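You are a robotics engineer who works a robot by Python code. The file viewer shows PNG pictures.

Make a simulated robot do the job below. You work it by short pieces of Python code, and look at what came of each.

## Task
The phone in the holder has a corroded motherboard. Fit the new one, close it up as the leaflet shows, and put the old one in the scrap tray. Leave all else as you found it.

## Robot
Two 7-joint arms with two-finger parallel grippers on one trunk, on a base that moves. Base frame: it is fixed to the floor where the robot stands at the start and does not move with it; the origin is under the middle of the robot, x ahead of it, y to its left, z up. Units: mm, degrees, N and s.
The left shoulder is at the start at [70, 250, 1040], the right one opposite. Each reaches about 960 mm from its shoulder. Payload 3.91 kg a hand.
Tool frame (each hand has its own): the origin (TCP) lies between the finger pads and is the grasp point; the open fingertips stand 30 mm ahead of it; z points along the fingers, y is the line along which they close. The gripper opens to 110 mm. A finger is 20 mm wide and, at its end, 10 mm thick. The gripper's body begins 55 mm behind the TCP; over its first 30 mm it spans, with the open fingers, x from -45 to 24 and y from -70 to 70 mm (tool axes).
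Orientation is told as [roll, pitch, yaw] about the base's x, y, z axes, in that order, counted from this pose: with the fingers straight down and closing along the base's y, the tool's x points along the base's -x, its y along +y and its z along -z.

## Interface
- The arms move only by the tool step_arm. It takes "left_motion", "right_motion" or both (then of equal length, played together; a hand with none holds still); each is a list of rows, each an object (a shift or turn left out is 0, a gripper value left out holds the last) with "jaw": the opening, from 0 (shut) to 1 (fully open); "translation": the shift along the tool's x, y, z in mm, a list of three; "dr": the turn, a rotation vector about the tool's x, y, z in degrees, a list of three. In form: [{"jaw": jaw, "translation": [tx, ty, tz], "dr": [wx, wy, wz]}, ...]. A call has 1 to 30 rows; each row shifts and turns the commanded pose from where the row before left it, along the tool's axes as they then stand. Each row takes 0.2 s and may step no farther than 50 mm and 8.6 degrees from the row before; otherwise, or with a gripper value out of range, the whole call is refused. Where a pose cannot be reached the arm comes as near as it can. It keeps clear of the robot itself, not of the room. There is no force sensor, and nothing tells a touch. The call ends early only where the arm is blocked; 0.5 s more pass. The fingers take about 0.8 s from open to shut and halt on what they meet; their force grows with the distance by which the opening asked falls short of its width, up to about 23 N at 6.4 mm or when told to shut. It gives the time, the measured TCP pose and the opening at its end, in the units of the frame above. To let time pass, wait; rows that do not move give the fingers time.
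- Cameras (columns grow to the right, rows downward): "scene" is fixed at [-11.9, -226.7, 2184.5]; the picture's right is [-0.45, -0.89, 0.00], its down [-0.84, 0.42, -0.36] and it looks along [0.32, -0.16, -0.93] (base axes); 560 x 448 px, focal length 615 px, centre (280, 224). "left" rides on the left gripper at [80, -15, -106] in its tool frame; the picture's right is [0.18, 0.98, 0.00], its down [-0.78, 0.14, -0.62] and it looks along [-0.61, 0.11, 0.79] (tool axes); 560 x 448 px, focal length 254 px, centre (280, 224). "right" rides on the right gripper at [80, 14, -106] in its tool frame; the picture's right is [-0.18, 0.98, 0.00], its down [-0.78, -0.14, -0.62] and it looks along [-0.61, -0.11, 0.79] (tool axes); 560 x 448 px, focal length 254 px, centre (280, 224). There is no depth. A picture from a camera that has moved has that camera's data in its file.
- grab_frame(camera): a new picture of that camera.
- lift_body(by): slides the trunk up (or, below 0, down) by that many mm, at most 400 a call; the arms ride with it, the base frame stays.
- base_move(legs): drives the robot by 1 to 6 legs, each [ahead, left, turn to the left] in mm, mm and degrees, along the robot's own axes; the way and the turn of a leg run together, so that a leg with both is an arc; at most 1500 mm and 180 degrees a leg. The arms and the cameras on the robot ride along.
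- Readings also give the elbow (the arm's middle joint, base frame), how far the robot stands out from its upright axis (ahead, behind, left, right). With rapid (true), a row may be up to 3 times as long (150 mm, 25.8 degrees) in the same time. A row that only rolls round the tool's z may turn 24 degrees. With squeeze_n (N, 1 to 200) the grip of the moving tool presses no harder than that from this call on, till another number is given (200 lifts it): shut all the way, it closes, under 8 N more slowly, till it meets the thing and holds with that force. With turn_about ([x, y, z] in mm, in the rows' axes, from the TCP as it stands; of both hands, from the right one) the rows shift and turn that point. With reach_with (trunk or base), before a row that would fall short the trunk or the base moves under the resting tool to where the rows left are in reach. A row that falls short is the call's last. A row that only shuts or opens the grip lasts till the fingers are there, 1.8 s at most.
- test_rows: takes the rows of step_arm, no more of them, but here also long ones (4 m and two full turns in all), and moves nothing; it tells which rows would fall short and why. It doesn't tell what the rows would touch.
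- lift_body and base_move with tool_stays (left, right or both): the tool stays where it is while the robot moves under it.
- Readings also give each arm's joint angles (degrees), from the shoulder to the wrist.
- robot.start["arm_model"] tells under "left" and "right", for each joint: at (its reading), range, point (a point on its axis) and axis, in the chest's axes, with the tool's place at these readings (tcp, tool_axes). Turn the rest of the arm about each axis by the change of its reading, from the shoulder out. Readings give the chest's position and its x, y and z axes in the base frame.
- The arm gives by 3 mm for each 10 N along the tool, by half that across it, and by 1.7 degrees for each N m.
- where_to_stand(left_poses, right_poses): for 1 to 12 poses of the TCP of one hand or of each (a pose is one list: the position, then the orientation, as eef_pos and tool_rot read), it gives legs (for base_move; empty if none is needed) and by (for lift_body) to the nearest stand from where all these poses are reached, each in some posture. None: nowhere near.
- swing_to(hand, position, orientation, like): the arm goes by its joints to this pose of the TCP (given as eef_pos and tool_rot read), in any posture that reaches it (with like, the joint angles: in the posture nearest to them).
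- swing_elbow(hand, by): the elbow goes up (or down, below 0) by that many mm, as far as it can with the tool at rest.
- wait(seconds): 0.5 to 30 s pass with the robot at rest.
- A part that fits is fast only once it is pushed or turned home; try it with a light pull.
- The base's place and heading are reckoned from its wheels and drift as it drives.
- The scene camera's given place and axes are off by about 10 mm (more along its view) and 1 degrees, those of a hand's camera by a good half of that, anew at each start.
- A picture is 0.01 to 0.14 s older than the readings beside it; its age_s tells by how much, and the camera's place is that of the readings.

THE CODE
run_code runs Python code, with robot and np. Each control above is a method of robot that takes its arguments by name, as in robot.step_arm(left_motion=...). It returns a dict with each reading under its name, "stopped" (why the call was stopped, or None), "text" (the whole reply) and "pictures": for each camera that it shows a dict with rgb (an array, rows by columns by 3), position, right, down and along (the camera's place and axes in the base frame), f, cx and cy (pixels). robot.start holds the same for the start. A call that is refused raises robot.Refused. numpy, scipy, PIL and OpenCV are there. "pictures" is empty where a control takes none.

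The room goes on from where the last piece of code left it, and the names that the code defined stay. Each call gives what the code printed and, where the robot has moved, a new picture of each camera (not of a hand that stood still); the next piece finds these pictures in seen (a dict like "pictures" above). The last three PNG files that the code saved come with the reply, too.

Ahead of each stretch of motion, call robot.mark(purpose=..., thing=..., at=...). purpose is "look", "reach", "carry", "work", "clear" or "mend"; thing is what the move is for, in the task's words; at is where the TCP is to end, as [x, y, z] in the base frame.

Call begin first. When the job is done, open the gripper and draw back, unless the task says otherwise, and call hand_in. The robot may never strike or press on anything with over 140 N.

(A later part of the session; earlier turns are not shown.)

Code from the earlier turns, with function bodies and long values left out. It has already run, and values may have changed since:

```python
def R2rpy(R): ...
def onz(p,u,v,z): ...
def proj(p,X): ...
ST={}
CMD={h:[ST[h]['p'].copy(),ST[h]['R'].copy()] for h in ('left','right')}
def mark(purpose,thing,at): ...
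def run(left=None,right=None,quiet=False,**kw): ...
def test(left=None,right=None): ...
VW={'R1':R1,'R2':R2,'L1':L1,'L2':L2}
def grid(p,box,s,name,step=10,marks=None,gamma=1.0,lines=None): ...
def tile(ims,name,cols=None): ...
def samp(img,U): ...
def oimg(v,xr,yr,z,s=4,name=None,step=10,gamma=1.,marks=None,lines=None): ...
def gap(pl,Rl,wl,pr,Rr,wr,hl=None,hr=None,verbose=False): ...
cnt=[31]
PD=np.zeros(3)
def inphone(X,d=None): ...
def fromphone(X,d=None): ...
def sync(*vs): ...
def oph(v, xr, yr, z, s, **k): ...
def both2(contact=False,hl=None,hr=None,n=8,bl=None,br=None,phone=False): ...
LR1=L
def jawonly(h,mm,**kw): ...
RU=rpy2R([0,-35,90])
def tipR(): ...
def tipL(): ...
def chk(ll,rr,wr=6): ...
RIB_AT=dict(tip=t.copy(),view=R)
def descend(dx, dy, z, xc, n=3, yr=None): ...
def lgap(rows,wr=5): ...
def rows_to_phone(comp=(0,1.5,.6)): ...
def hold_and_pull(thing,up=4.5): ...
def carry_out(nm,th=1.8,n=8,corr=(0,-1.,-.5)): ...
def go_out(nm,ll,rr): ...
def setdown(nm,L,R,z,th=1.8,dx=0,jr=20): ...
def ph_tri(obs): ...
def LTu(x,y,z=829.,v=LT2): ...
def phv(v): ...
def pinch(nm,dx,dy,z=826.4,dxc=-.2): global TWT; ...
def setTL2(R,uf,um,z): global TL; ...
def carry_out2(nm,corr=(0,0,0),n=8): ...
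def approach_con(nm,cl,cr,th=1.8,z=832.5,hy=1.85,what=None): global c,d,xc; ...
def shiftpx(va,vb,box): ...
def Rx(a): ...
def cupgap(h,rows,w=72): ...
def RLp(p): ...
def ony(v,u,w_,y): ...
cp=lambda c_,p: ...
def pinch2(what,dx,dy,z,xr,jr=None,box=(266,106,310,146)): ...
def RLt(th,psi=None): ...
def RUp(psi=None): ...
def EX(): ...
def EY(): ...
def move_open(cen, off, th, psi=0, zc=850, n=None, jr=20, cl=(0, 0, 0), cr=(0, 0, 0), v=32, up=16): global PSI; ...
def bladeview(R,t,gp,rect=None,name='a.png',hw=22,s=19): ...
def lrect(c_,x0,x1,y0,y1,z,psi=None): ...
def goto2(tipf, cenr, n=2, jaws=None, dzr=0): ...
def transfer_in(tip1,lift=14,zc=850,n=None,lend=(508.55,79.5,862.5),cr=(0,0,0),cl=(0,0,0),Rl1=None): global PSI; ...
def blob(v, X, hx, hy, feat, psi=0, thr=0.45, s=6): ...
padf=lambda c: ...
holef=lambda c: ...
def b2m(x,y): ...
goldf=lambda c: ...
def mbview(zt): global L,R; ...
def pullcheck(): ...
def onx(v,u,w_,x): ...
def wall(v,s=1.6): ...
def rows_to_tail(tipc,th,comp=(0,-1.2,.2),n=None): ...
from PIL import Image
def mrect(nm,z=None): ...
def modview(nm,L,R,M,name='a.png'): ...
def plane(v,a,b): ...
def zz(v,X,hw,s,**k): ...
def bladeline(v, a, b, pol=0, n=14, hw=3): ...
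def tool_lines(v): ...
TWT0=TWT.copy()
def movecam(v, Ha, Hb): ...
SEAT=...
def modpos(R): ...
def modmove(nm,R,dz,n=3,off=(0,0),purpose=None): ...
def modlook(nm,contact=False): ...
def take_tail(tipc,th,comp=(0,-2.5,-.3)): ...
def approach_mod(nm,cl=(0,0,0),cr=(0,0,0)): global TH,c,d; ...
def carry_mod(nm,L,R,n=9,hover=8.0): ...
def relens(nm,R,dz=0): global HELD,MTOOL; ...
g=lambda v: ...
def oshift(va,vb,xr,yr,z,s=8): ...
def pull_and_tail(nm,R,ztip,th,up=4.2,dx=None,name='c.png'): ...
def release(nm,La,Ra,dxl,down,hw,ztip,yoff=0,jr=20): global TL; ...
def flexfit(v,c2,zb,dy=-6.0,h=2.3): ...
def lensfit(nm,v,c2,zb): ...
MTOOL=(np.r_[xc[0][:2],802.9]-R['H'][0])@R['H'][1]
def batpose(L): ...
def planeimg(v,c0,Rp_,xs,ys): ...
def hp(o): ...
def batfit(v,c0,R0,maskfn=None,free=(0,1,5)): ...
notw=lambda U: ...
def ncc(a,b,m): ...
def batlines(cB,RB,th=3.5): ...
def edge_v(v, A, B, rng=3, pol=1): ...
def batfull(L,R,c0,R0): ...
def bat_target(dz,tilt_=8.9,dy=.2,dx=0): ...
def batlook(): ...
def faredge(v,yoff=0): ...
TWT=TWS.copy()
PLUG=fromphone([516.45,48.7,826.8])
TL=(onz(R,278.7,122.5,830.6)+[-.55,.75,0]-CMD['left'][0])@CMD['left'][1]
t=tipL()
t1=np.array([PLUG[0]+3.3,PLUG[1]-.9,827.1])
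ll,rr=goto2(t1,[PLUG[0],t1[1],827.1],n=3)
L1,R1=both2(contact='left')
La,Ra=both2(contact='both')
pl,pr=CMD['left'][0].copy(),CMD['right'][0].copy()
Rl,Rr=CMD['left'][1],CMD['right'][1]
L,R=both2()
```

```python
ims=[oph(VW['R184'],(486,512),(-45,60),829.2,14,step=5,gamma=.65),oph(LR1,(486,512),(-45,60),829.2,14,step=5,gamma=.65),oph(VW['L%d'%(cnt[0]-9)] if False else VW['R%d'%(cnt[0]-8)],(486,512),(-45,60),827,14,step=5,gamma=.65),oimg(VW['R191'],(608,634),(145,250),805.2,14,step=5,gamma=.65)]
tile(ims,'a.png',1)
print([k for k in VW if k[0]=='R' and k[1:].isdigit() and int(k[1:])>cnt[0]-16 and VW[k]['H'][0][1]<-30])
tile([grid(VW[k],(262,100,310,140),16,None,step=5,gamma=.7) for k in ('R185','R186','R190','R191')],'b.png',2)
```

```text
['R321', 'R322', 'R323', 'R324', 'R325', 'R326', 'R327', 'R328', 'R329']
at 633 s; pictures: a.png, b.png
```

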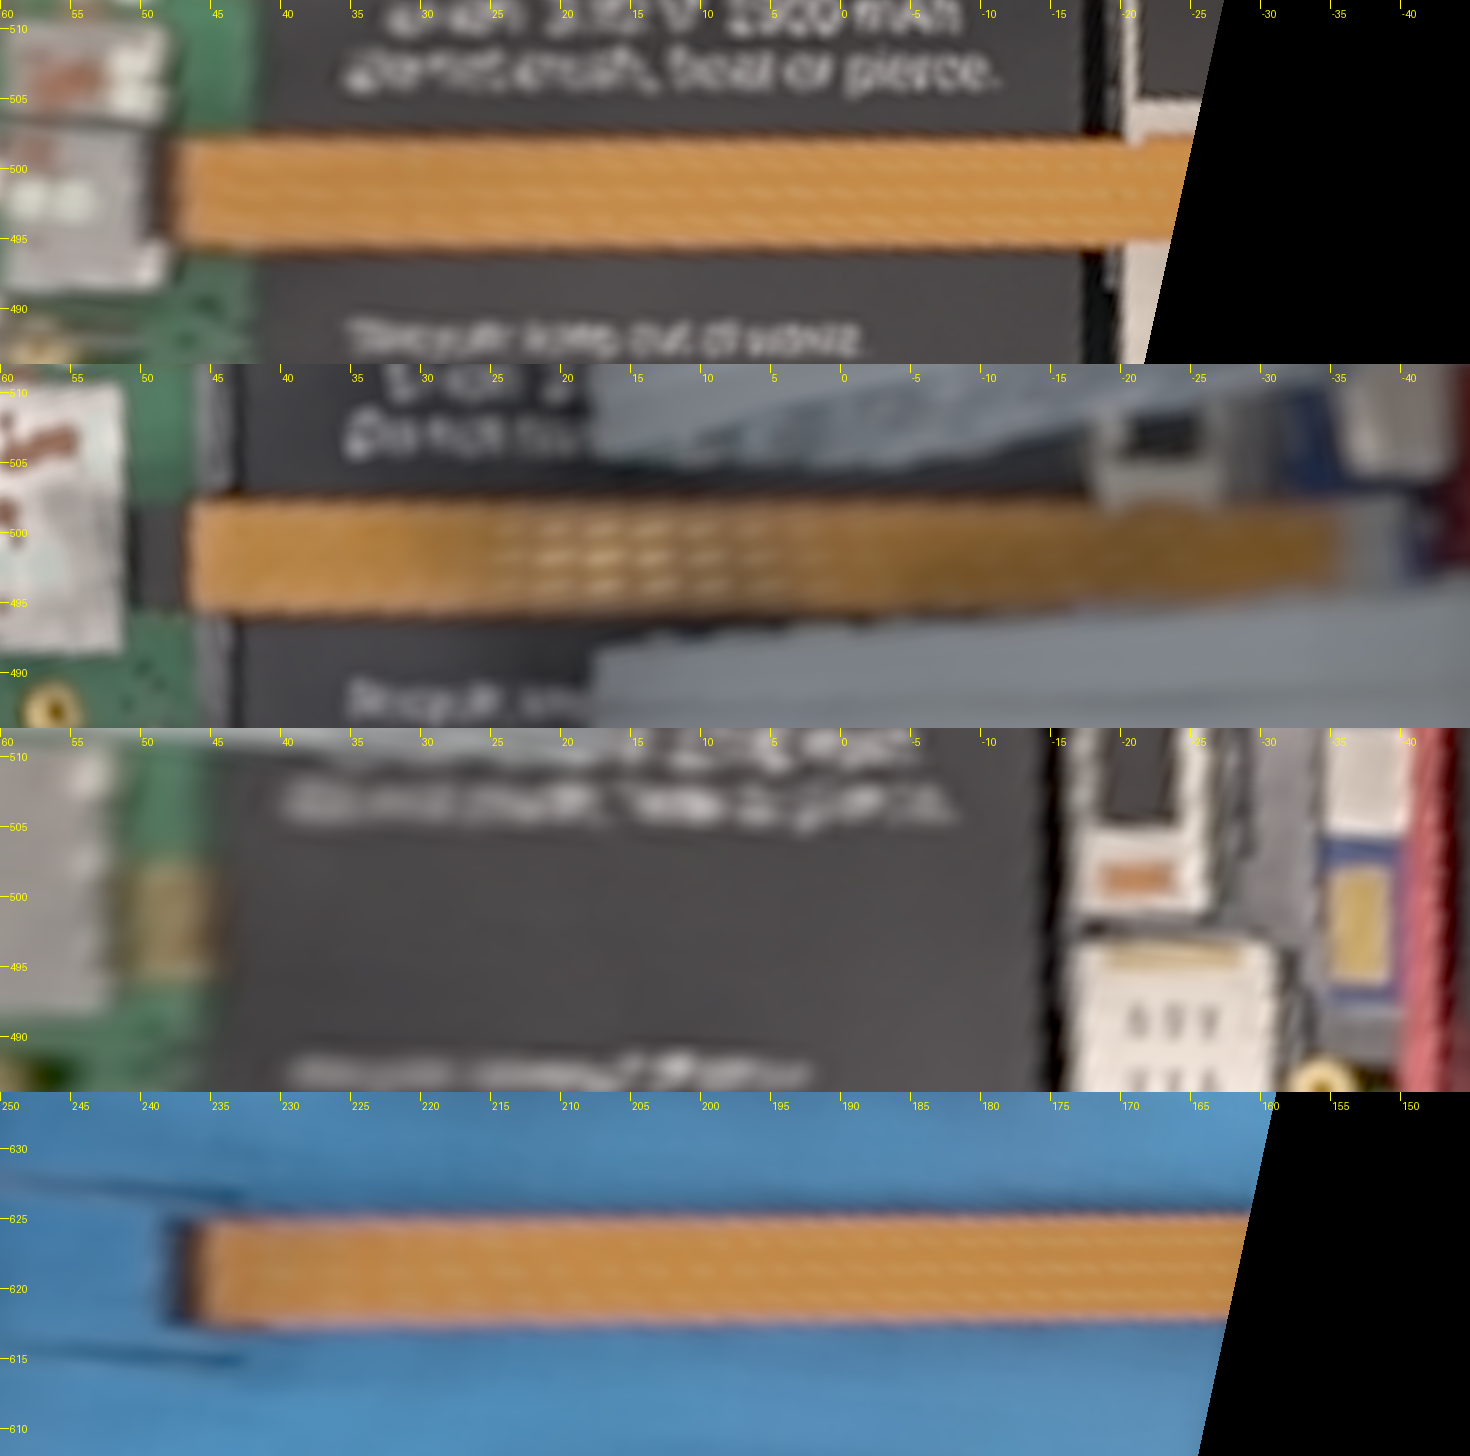

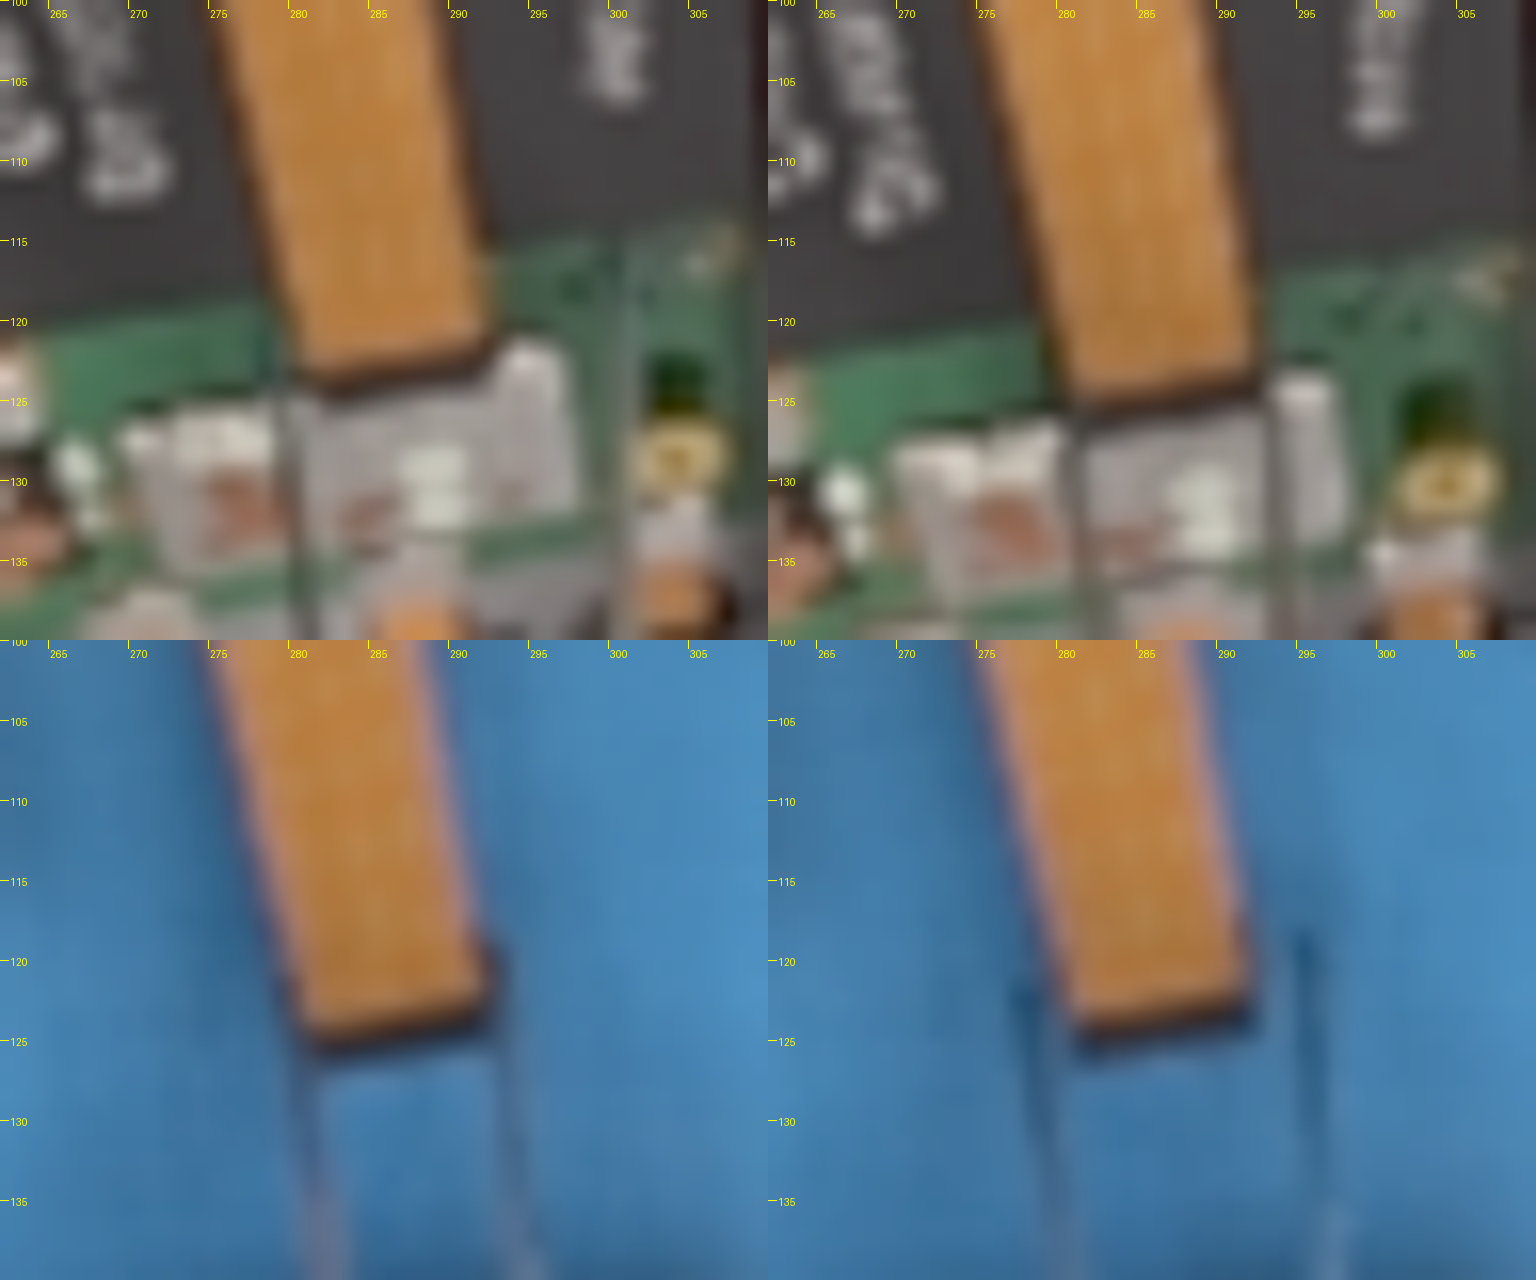

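```python
setTL2(R,(282.0,117.2),(303.7,113.2),tipL()[2]-.1)
d=7.8;c=np.array([621.3,236.2,802.9]);TH=np.degrees((d/2+.8)/111)+.5
ll,rr=move_open(c+[0,0,5.5],d/2+1.2,TH,zc=850,up=17,v=36)
print([round(gap(a[0],a[1],1,b[0],b[1],20)) for a,b in zip(ll,rr)],[np.round(a[0]+a[1]@TL) for a in ll],min(cupgap('right',rr,20)))
mark('reach','ribbon cable, with the tweezers',rr[-1][0])
run(left=ll,right=rr,quiet=True)
L,R=both2();print('arrive',L['H'][0]-CMD['left'][0],R['H'][0]-CMD['right'][0])
sync(L,R);t=tipL();print('tip rel',t-c,'right',tipR()-c)
bladeview(R,t,13.8,rect=[lrect(c,-d/2,d/2,-20,-1.4,805.8),lrect(c,-d/2,d/2,-1.4,2.8,804.4)])
```

```text
fixed [518.95  47.63 827.12] from moving [519.11  47.47 827.22] TL [97.71  0.74 90.57] tail [514.01  45.   933.61]
[19, 19, 19, 19, 19, 19, 19, 19] [array([524.,  56., 840.]), array([540.,  85., 847.]), array([558., 116., 849.]), array([575., 147., 848.]), array([593., 178., 845.]), array([611., 209., 843.]), array([623., 230., 825.]), array([626., 236., 808.])] 80.0
L [619.18 250.83 940.37] [  4.99 -53.76 -94.06] 17 R [621.15 218.74 886.04] [ -0.1  -34.77  90.12] 17 PD [ 0.06 -0.04  0.2 ] ['roxN', 'rixF', 'riyL']
arrive [ 0.27 -1.22 -0.1 ] [-0.09  1.57 -0.64]
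tip rel [ 5.37 -1.22  5.4 ] right [-0.09  1.57  4.86]
at 635 s; pictures: scene, right, left, a.png
```

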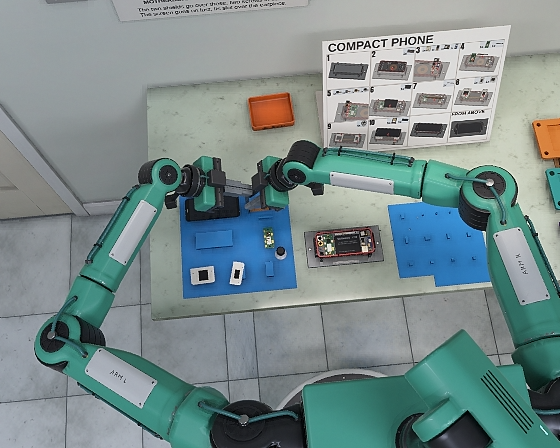

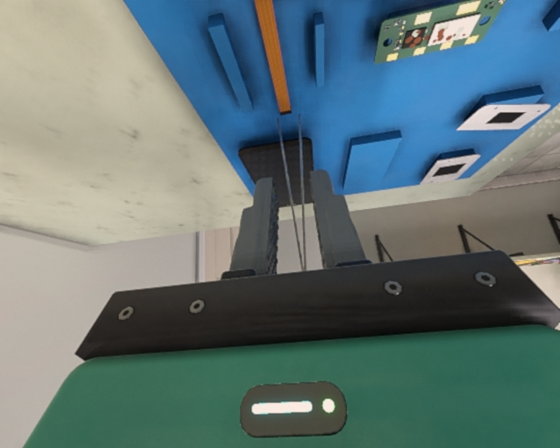

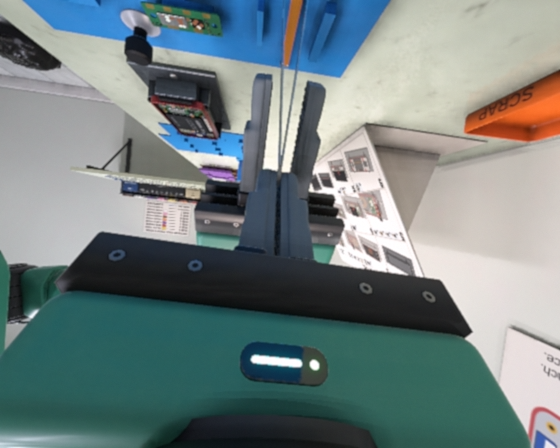

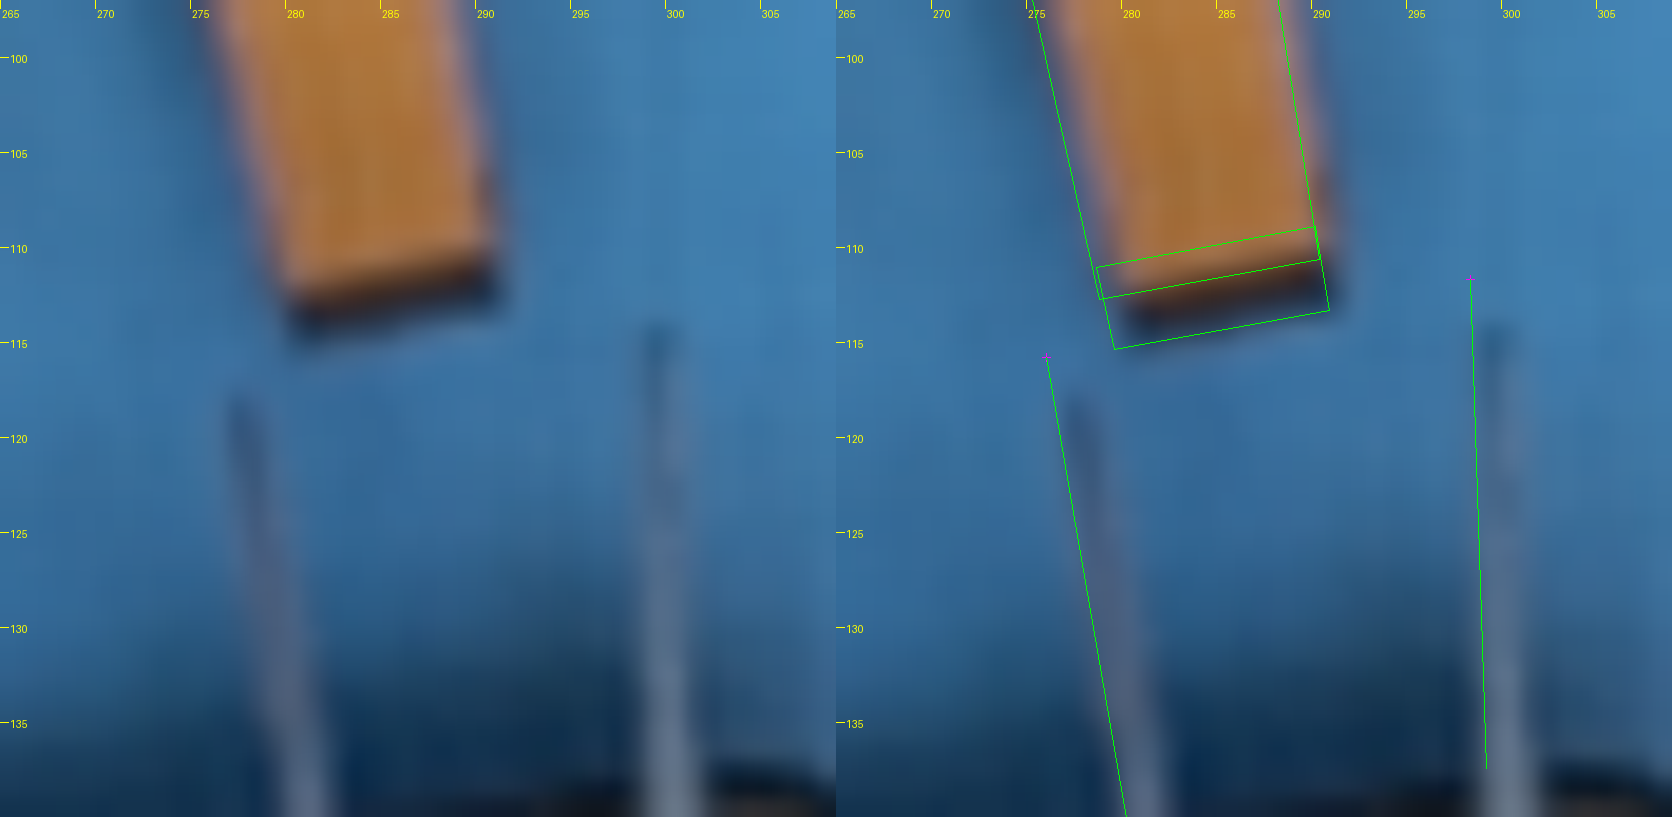

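```python
setTL2(R,(277.4,117.9),(299.6,113.9),tipL()[2])
c=np.array([620.8,236.3,802.9]);t=tipL();print(t-c)
L,R=pinch2('ribbon plug',c[0]+d/2+.6-t[0],c[1]-t[1],803.5,c[0],box=(264,96,308,136))
def ribfit(v,x0,ys_,z):
    # centre line of the orange strip at height z
    P=[]
    for y in ys_:
        xs_=x0+np.arange(-8,8.01,.1);X=np.stack([xs_,0*xs_+y,0*xs_+z],-1);U=proj(v,X)
        if U[:,1].min()<2 or U[:,0].min()<2 or U[:,0].max()>558: continue
        o=samp(v['rgbf'],U[None])[0];e=o[:,0]-o[:,2];lo=np.maximum(np.median(e[:20]),np.median(e[-20:]));hi=np.percentile(e,85);w=np.clip((e-lo)/(hi-lo),0,1);w=np.clip((w-.3)/.4,0,1)
        P.append((y,(w@xs_)/w.sum(),w.sum()*.1))
    P=np.array(P);k=np.polyfit(P[:,0],P[:,1],1);return k,np.median(P[:,2]),P[:,0].min()
k,wd,ym=ribfit(R,620.8,np.arange(160,232,2.),805.8);print('x at plug',np.polyval(k,236.3),'yaw',-np.degrees(k[0]),wd,ym)
for kk in ('R184','R185'):
    k,wd,ym=ribfit(phv(VW[kk]),498.3,np.arange(-15,41,2.),829.7);print(kk,'x at plug',np.polyval(k,47.5),'yaw',-np.degrees(k[0]),wd,ym)
```

```text
fixed [626.14 237.16 808.3 ] from moving [626.01 237.09 808.4 ] TL [98.9   0.15 88.79] tail [620.49 232.43 914.68]
[5.28 0.83 5.45]
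L [618.77 250.22 935.73] [  5.03 -53.67 -94.08] 16 R [620.56 217.76 883.01] [ -0.22 -34.78  90.16] 17 PD [ 0.21 -0.    0.19] ['roxN']
tip [625.78 237.03 803.66] lag [0.36 0.22 0.2 ] [620.86 236.48 804.66]
right jaw 0 w 4.5 dt 0.6
L [618.68 250.38 935.63] [  4.98 -53.67 -94.02] 16 R [620.52 217.79 882.95] [ -0.17 -34.69  90.12] 17 PD [ 0.1  -0.    0.21] ['roxN', 'rixF']
[625.63 237.21 803.55] [620.76 236.4  804.57]
x at plug 621.547844592347 yaw -0.0367889481330128 7.42646598815918 168.0
R184 x at plug 498.1966716499691 yaw -0.048882644638506965 7.594523668289185 -15.0
R185 x at plug 498.191358345567 yaw -0.012426729376014573 7.594732284545898 -15.0
at 637 s; pictures: scene, right, left, a.png
```

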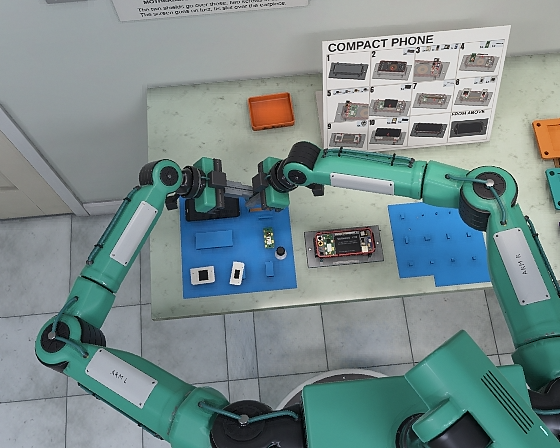

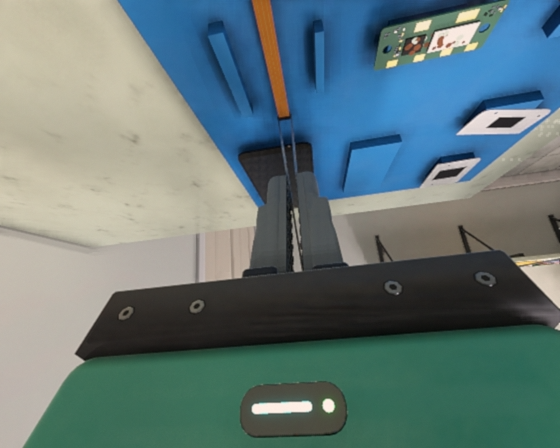

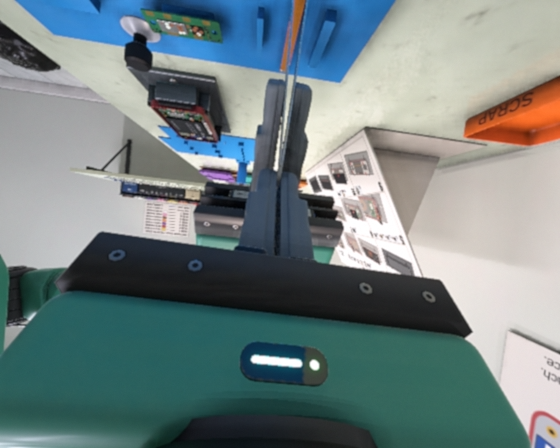

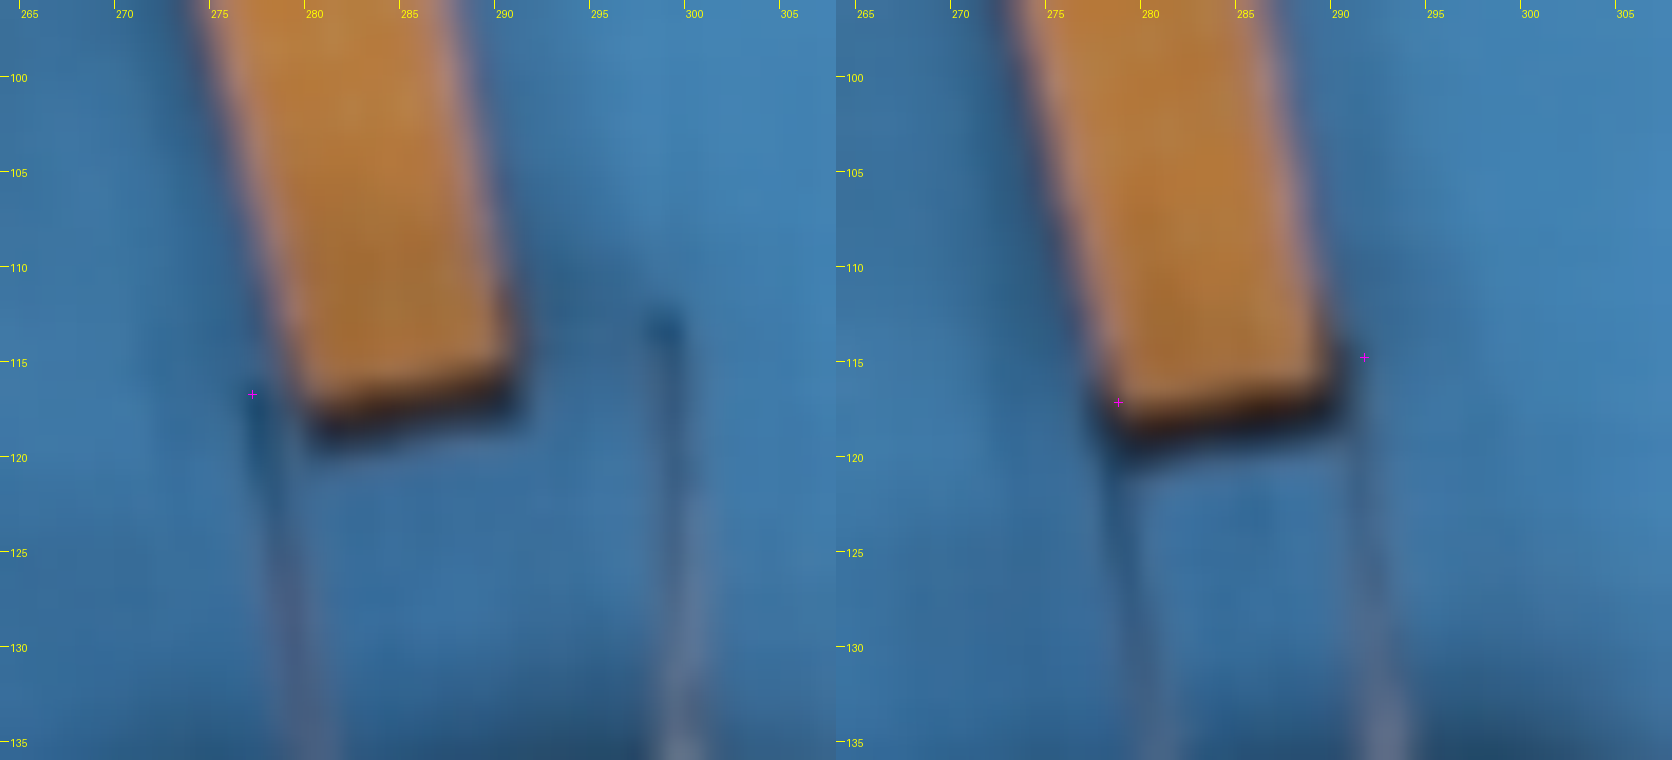

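```python
import inspect
print(SEAT,MTOOL,PD,TWT,TL)
tile([Image.fromarray(R['rgb']).resize((840,672),Image.BICUBIC),Image.fromarray(VW['R185']['rgb']).resize((840,672),Image.BICUBIC)],'a.png')
```

```text
{'silver': array([525.93,  75.2 , 825.7 ]), 'gold': array([512.68,  75.2 , 825.7 ]), 'ear': array([499.85,  76.95, 825.7 ]), 'black': array([488.55,  75.9 , 825.7 ])} [30.27 -0.63 75.85] [ 0.1  -0.    0.21] [29.31 -0.06 75.03] [98.9   0.15 88.79]
at 637 s; pictures: a.png
```

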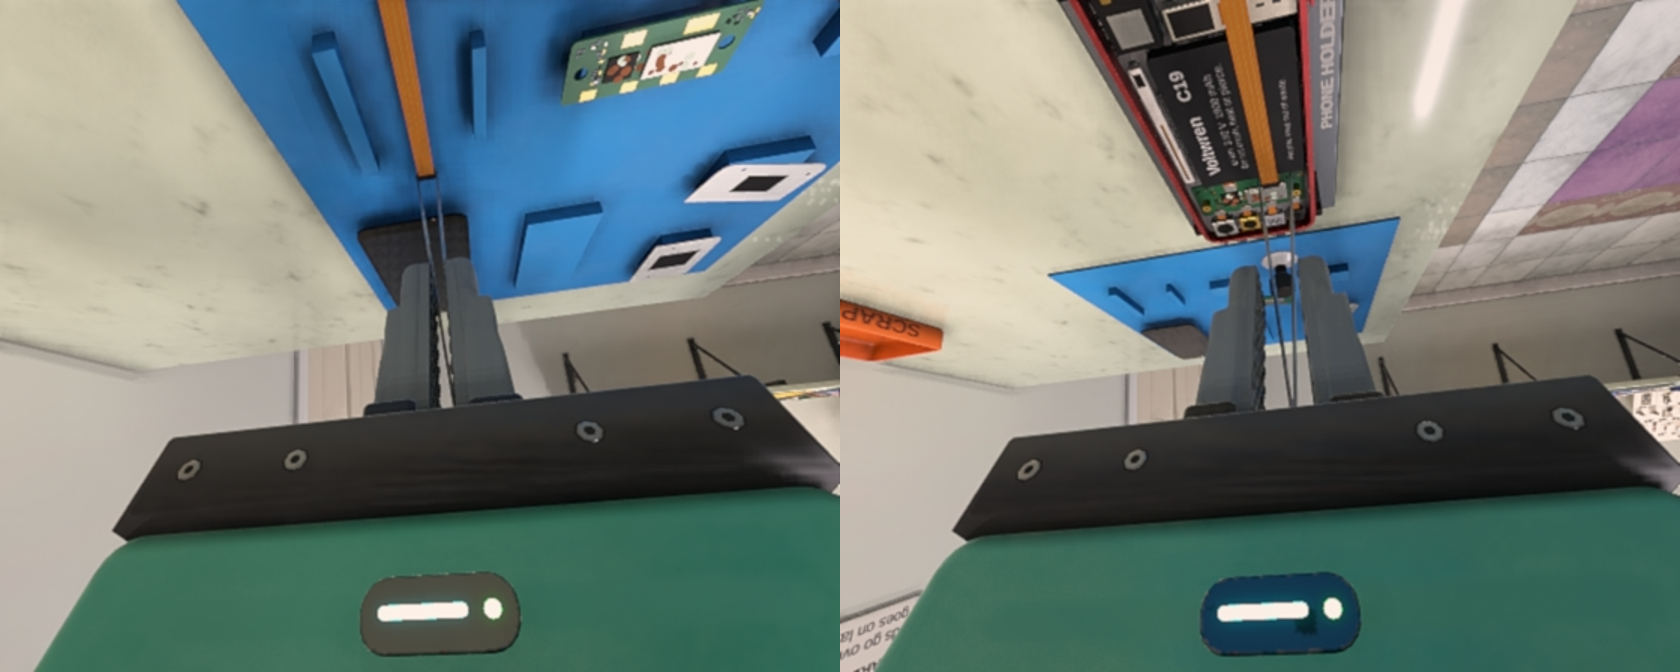

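```python
sync(L,R)
SEAT['rib']=np.array([498.2,46.4,826.8])
MTOOL=(np.array([621.55,235.5,802.9])-R['H'][0])@R['H'][1];print(MTOOL,R2rpy(R['H'][1]),R2rpy(CMD['right'][1]))
HELD=R
tgt=fromphone(SEAT['rib'])+[0,0,8]-RU@MTOOL+RU@TWT;print(tgt,tipR())
ll,rr=transfer_in(tgt,lift=18,zc=854,n=13,lend=(508.55,84.5,862.5),cr=(.5,.4,-.3),cl=(0.5,0,1.0))
ex=np.r_[0,0,0,9*np.sin(np.linspace(0,np.pi,len(ll)-2)[1:])]
ll=[(p+[0,dy,0],R_,j) for (p,R_,j),dy in zip(ll,ex)]
print(len(ll),[round(gap(a[0],a[1],a[2] or 72,b[0],b[1],7)) for a,b in zip(ll,rr)],'step',max(np.linalg.norm(a[0]-b[0]) for a,b in zip(ll,ll[1:])),'cup',min(cupgap('left',ll)),min(cupgap('right',rr,7)))
for a,b in zip(ll,rr): print(a[0].round(1),a[2],(b[0]+b[1]@TWT).round(1))
print(test(left=ll,right=rr))
```

```text
[31.   -0.84 75.9 ] [ -0.17 -34.69  90.12] [  0. -35.  90.]
[497.42  47.25 836.48] [620.58 236.82 804.67]
15 [16, 16, 16, 18, 20, 25, 30, 28, 27, 28, 21, 21, 26, 33, 36] step 30.910721967514878 cup 34.9 83.6
[618.7 250.4 935.6] 26 [620.6 236.8 804.7]
[618.7 250.4 935.6] 30 [620.6 236.8 804.7]
[618.5 250.1 946.4] 30 [620.4 236.5 815.4]
[612.9 243.7 963.7] 30 [614.8 227.8 832.6]
[604.1 232.3 978.2] 30 [606.  214.3 847. ]
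[593.8 224.1 983. ] 50 [595.6 198.3 853.8]
[582.7 214.9 973.9] 72 [583.8 180.1 853.9]
[571.8 203.1 962.3] 72 [572.  161.9 853.9]
[561.  190.2 950.5] 72 [560.2 143.6 853.8]
[550.9 174.4 938.3] 72 [548.3 125.4 853.8]
[541.4 155.4 925.7] 72 [536.5 107.1 853.8]
[531.9 135.1 913. ] 72 [524.7  88.9 853.8]
[522.2 114.5 898.2] 72 [513.2  71.2 851.7]
[513.3  95.1 875.8] 72 [502.9  55.3 842.1]
[509.   84.5 863.5] 72 [497.9  47.7 836.2]
every row is in reach
None
at 637 s; pictures: scene
```

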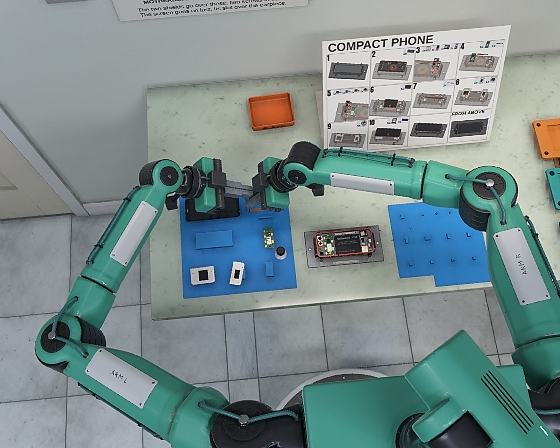

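```python
mark('carry','ribbon',rr[-1][0])
run(left=ll,right=rr,quiet=True)
L,R=both2();print('w',ST['right']['w'],'lag',R['H'][0]-CMD['right'][0],'rel seat',inphone(modpos(R))-SEAT['rib'],shiftpx(HELD,R,(276,105,294,124)))
tile([grid(R,(220,0,340,170),5,None,gamma=.75),grid(L,(210,90,350,230),6,None,gamma=.7)],'a.png')
```

```text
L [508.75  83.27 862.96] [  0.18 -53.96 -89.96] 7 R [497.97  27.39 914.61] [ -0.17 -34.9   90.2 ] 10 PD [0.04 0.06 0.24] ['roxN', 'roxF', 'roxN', 'roxF', 'royL']
w 4.4 lag [ 0.1  -1.23  0.16] rel seat [ 0.84 -1.02  7.83] (array([-0.28, -0.19], dtype=float32), 0.707)
at 641 s; pictures: scene, right, left, a.png
```

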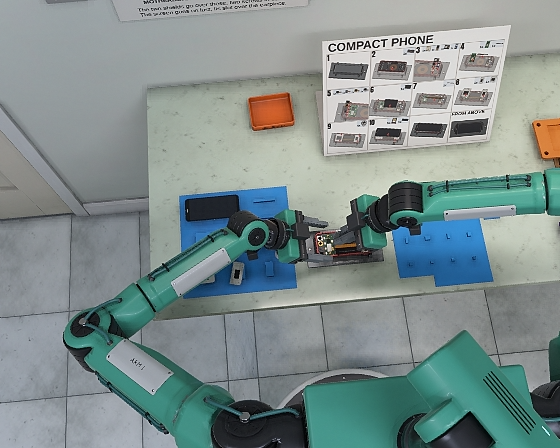

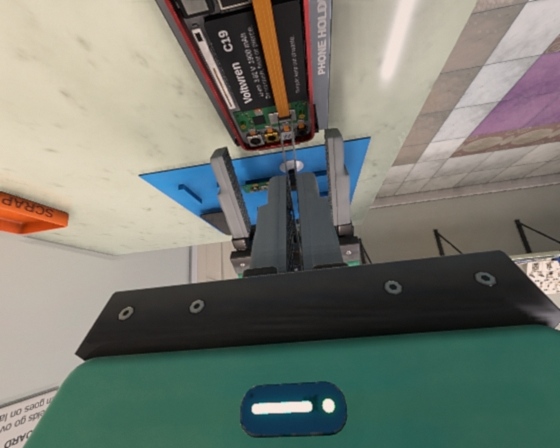

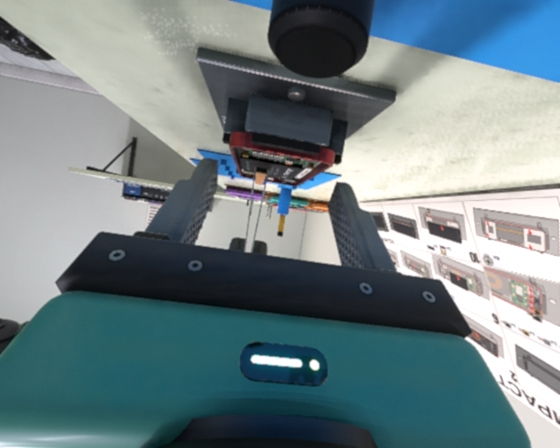

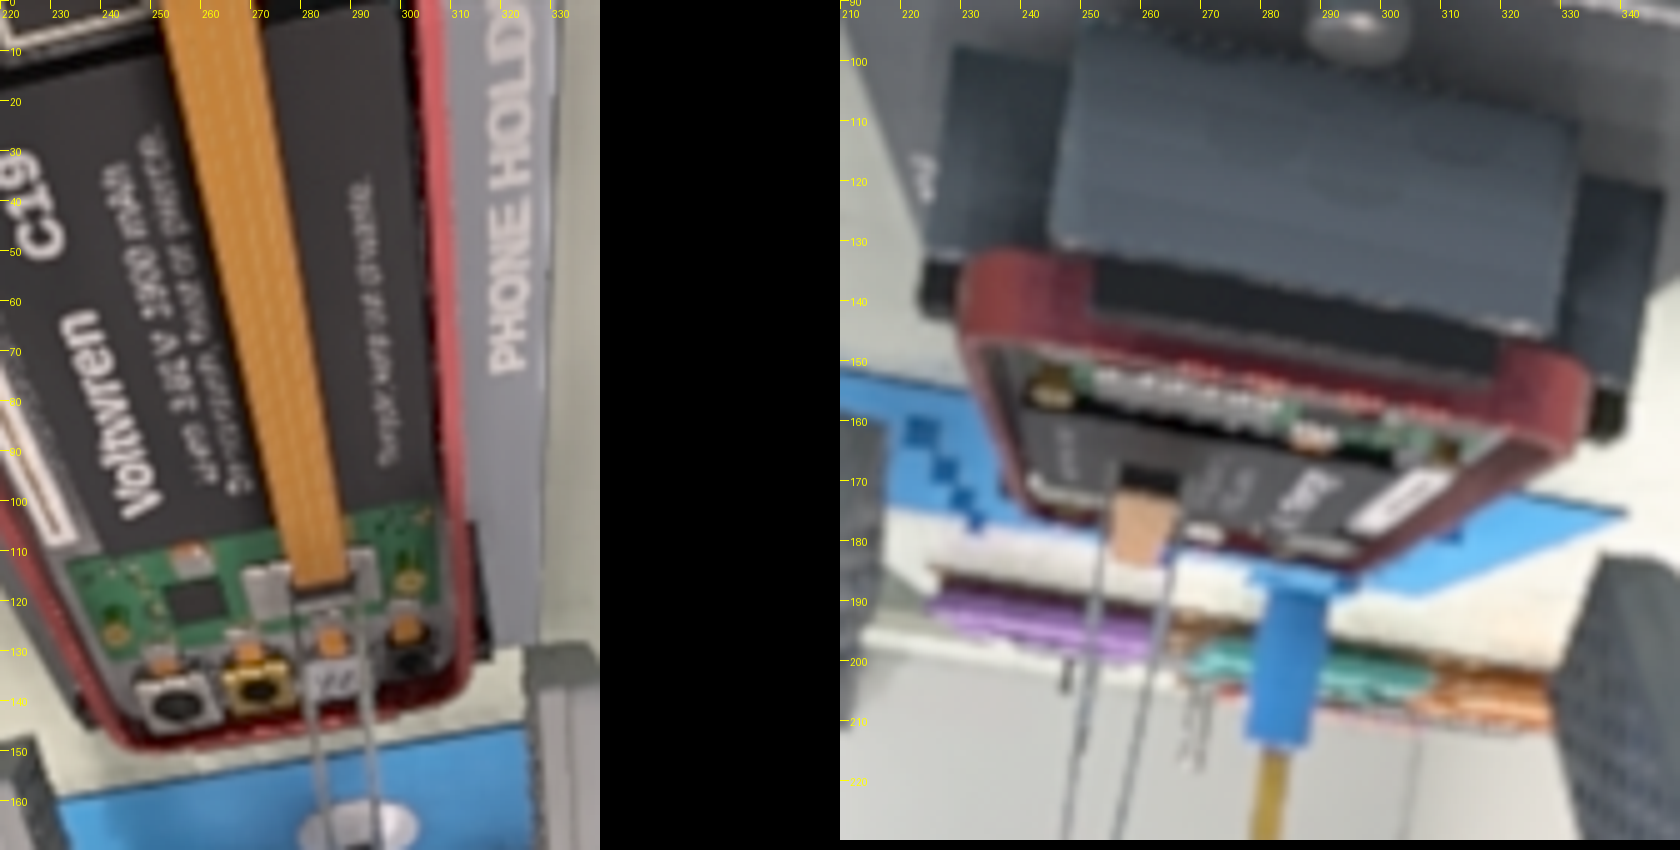

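```python
M=modpos(R);print(M,L['position'],R['position'])
zf=M[2]+2.9
for z in (zf-2,zf,zf+2): 
    k,w_,ym=ribfit(phv(R),498.5,np.arange(-12,42,2.),z);print(z,np.degrees(k[0]),np.polyval(k,46),w_,ym)
for nm in ('R184','R185','R186'):
    k,w_,ym=ribfit(phv(VW[nm]),498.5,np.arange(-12,42,2.),829.7);print(nm,np.degrees(k[0]),np.polyval(k,46),w_,ym)
def ribo(M,dzfar=0,dxfar=0):
    a=M+[0,0,2.9];b=M+[dxfar,-82,2.9+dzfar];hw=3.3
    o=[a+[-hw,0,0],a+[hw,0,0],b+[hw,0,0],b+[-hw,0,0],a+[-hw,0,0]]
    pl=[M+[-hw,4.1,0],M+[hw,4.1,0],M+[hw,4.1,1.5],M+[-hw,4.1,1.5],M+[-hw,4.1,0]]
    return [o,pl]
tile([grid(R,(240,60,320,140),10,None,gamma=.75,lines=[proj(R,np.array(x)) for x in ribo(M)]),grid(L,(235,150,285,200),16,None,gamma=.7,lines=[proj(L,np.array(x)) for x in ribo(M)])],'a.png')
```

```text
[498.97  45.4  834.63] [496.71 221.39 864.24] [490.54 -95.87 955.52]
835.5287789681602 0.11431318722040247 498.9836779970418 7.80927038192749 -12.0
837.5287789681602 0.11538214812708308 498.8391286986594 7.676661968231201 -12.0
839.5287789681602 0.09736000911555327 498.68789758026037 7.54062032699585 -12.0
R184 0.04982919936490141 498.19601015552496 7.590786933898926 -12.0
R185 0.00790639450608155 498.1875514746194 7.580488681793213 -12.0
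R186 0.19302507277065656 498.22509211179477 7.601081848144531 -12.0
at 641 s; pictures: a.png
```

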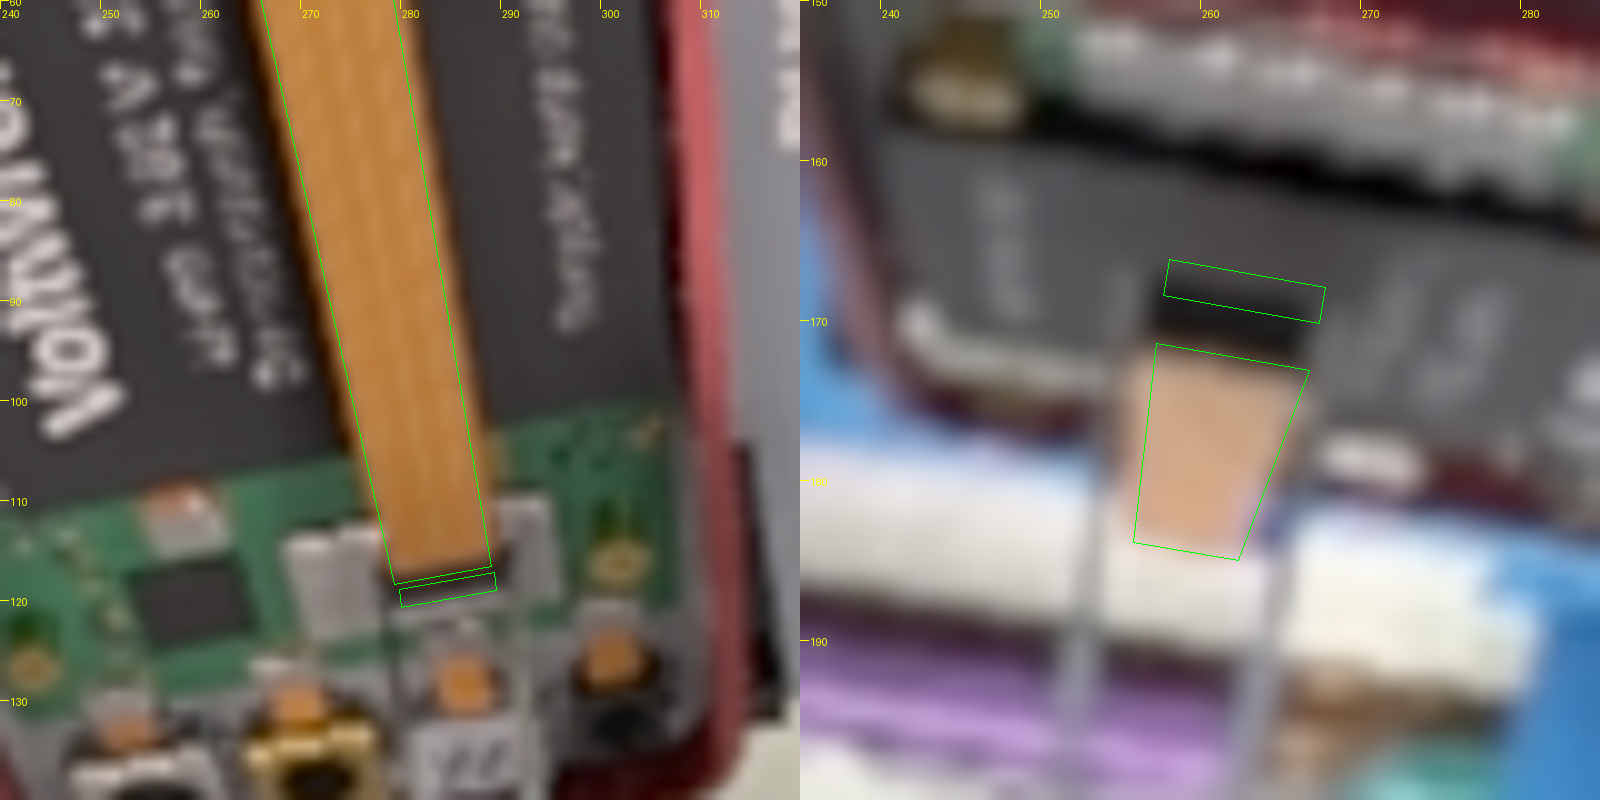

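```python
def ribend(v,x0,y0,z):
    ys_=y0+np.arange(-8,5.01,.1);xs_=x0+np.arange(-2,2.01,.25)
    X=np.stack(np.broadcast_arrays(xs_[:,None],ys_[None,:],z),-1);o=samp(v['rgbf'],proj(v,X)).mean(0);e=o[:,0]-o[:,2]
    hi=np.median(e[:30]);lo=e[60:].min();m=(hi+lo)/2;i=np.argmax(e<m);return ys_[i-1]+.1*(e[i-1]-m)/(e[i-1]-e[i])
for nm in ('R184','R185','R186'): print(nm,ribend(phv(VW[nm]),498.2,46.4,829.7))
print('mat',ribend(HELD,621.55,235.5,805.8),'now',ribend(phv(R),498.8,45.4,zf))
def ribstate(R,L=None):
    M=modpos(R);zf=M[2]+2.9;k,w_,_=ribfit(phv(R),498.5,np.arange(-12,42,2.),zf)
    print('w',ST['right']['w'],'lag',R['H'][0]-CMD['right'][0],'model',inphone(M)-SEAT['rib'],'seen x %.2f yaw %.2f end %.2f'%(np.polyval(k,46),np.degrees(k[0]),ribend(phv(R),498.4,46,zf)))
ribstate(R)
tile([oph(VW['R185'],(488,512),(30,62),829.7,22,step=2,gamma=.8),oph(VW['LR1'],(488,512),(30,62),826.8,22,step=2,gamma=.8) if 'PD' in VW['LR1'] else oimg(VW['LR1'],(488,512),(30,62),826.8,22,step=2,gamma=.8)],'a.png')
```

```text
R184 46.49013231098649
R185 45.89931220859286
R186 46.184522366523716
mat 236.0981238186359 now 44.405141237284965
w 4.4 lag [ 0.1  -1.23  0.16] model [ 0.84 -1.02  7.83] seen x 498.84 yaw 0.12 end 44.43
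Traceback (most recent call last):
  File "code385", line 11, in <module>
    tile([oph(VW['R185'],(488,512),(30,62),829.7,22,step=2,gamma=.8),oph(VW['LR1'],(488,512),(30,62),826.8,22,step=2,gamma=.8) if 'PD' in VW['LR1'] else oimg(VW['LR1'],(488,512),(30,62),826.8,22,step=2,gamma=.8)],'a.png')
                                                                                                                                          ~~^^^^^^^
KeyError: 'LR1'
at 641 s; pictures: none, as the robot has not moved
```

```python
MTOOL=(modpos(R)+[-.15,-.55,0]-R['H'][0])@R['H'][1];HELD=R
sync(L,R)
mark('carry','ribbon',CMD['right'][0]+fromphone(SEAT['rib'])-modpos(R))
modmove('rib',R,1.2,n=3)
L,R=both2();ribstate(R)
M=modpos(R)
tile([grid(R,(240,60,320,140),10,None,gamma=.75,lines=[proj(R,np.array(x)) for x in ribo(M)]),grid(L,(235,140,285,190),16,None,gamma=.7,lines=[proj(L,np.array(x)) for x in ribo(M)])],'a.png')
```

```text
L [508.58  83.54 863.18] [  0.17 -53.94 -89.96] 6 R [497.67  28.23 907.38] [ -0.03 -34.89  90.09] 10 PD [0.12 0.09 0.26] ['roxN', 'roxN', 'roxF', 'royL']
w 4.4 lag [ 0.4  -0.73 -0.6 ] model [ 0.17 -0.77  0.59] seen x 498.29 yaw 0.22 end 45.73
at 642 s; pictures: scene, right, a.png
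```

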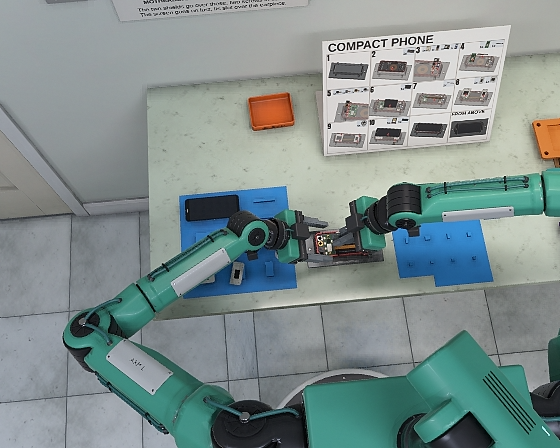

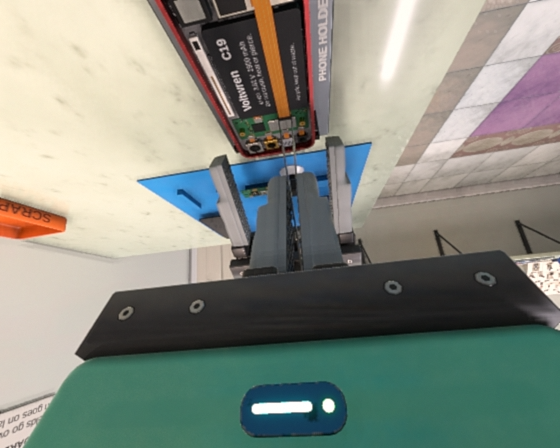

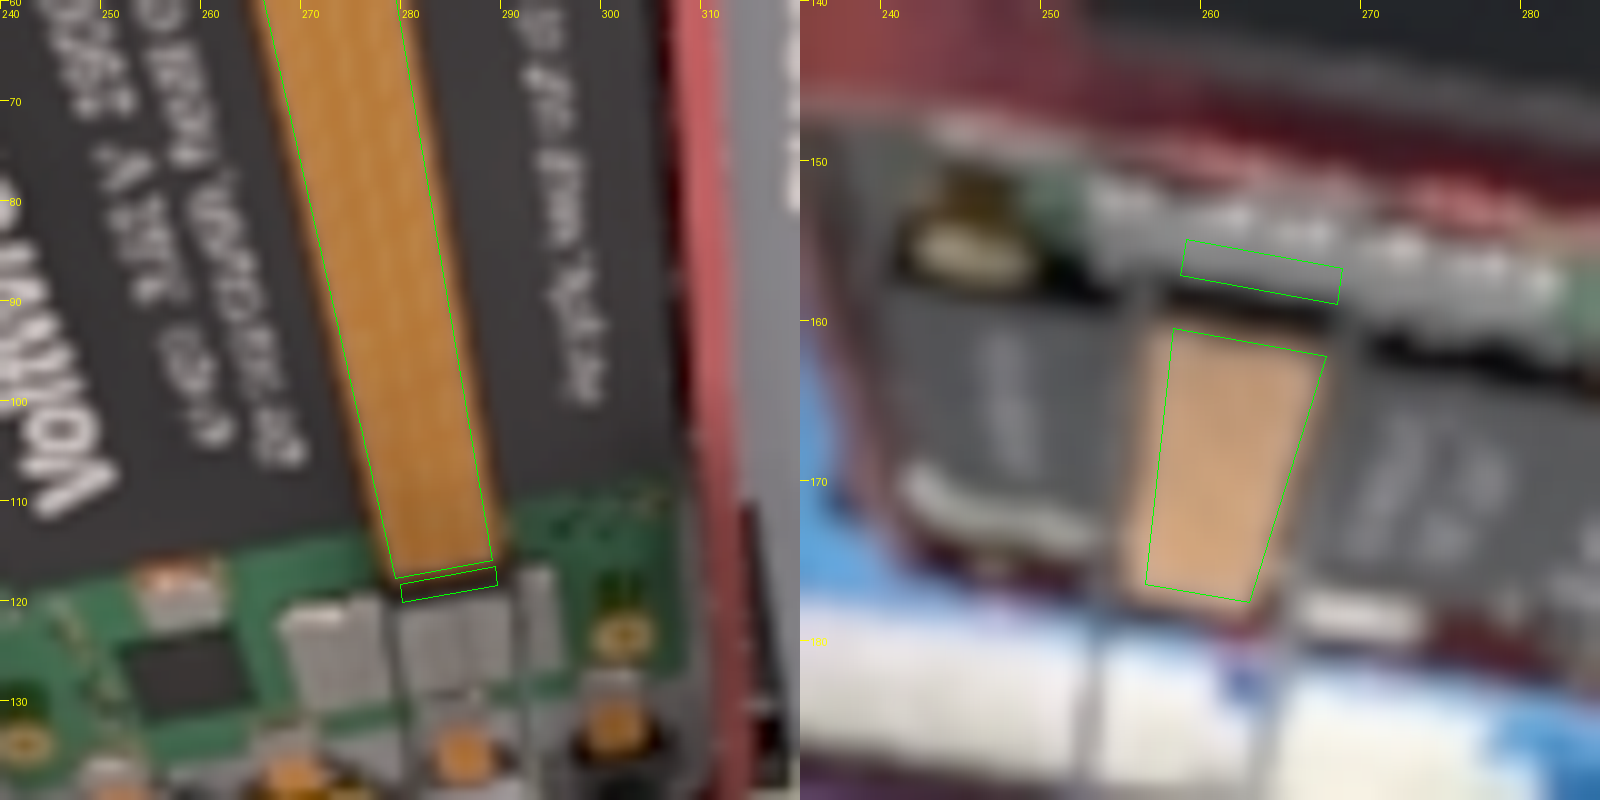

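```python
sync(L,R);R0=R
p0=CMD['right'][0].copy();Rr=CMD['right'][1]
rr=[(p0+[-.05,.5,-.3],Rr,None),(p0+[-.1,.6,-1.2],Rr,None),(p0+[-.1,.6,-2.6],Rr,None),(p0+[-.1,.6,-4.2],Rr,None),(p0+[-.1,.6,-4.2],Rr,None)]
mark('work','ribbon, push its plug home',rr[-1][0])
run(right=rr,quiet=True)
L,R=both2(contact='right');ribstate(R)
print(R2rpy(R['H'][1]),'part',shiftpx(R0,R,(276,105,294,122)),'nb',shiftpx(R0,R,(236,112,272,140)))
M=fromphone(SEAT['rib'])
tile([grid(R,(240,60,320,140),10,None,gamma=.75,lines=[proj(R,np.array(x)) for x in ribo(M)]),grid(L,(235,140,285,190),16,None,gamma=.7,lines=[proj(L,np.array(x)) for x in ribo(M)])],'a.png')
```

```text
Traceback (most recent call last):
  File "code387", line 5, in <module>
    run(right=rr,quiet=True)
    ~~~^^^^^^^^^^^^^^^^^^^^^
  File "code6", line 63, in run
    r=upd(robot.step_arm(**a,**kw)); LOG.append(r)
  File "code6", line 15, in upd
    ST[h]=dict(p=toT(r[h+'_eef_pos']),R=RT.T@rpy2R(r[h+'_tool_rot']),w=r[h+'_width'],q=np.array(r[h+'_joint angles']),e=toT(r[h+'_elbow']))
                                             ~~~~~^^^^^^^^^^^^^^^^^^
  File "code2", line 6, in rpy2R
    def rpy2R(o): return Rot.from_euler('xyz',o,degrees=True).as_matrix()@R0
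                         ~~~~~~~~~~~~~~~~~~~~~~~~~~~~~~~~~~~~~~~~~~~~~~~~^~~
ValueError: matmul: Input operand 1 does not have enough dimensions (has 0, gufunc core with signature (n?,k),(k,m?)->(n?,m?) requires 1)
at 643 s; pictures: scene
```

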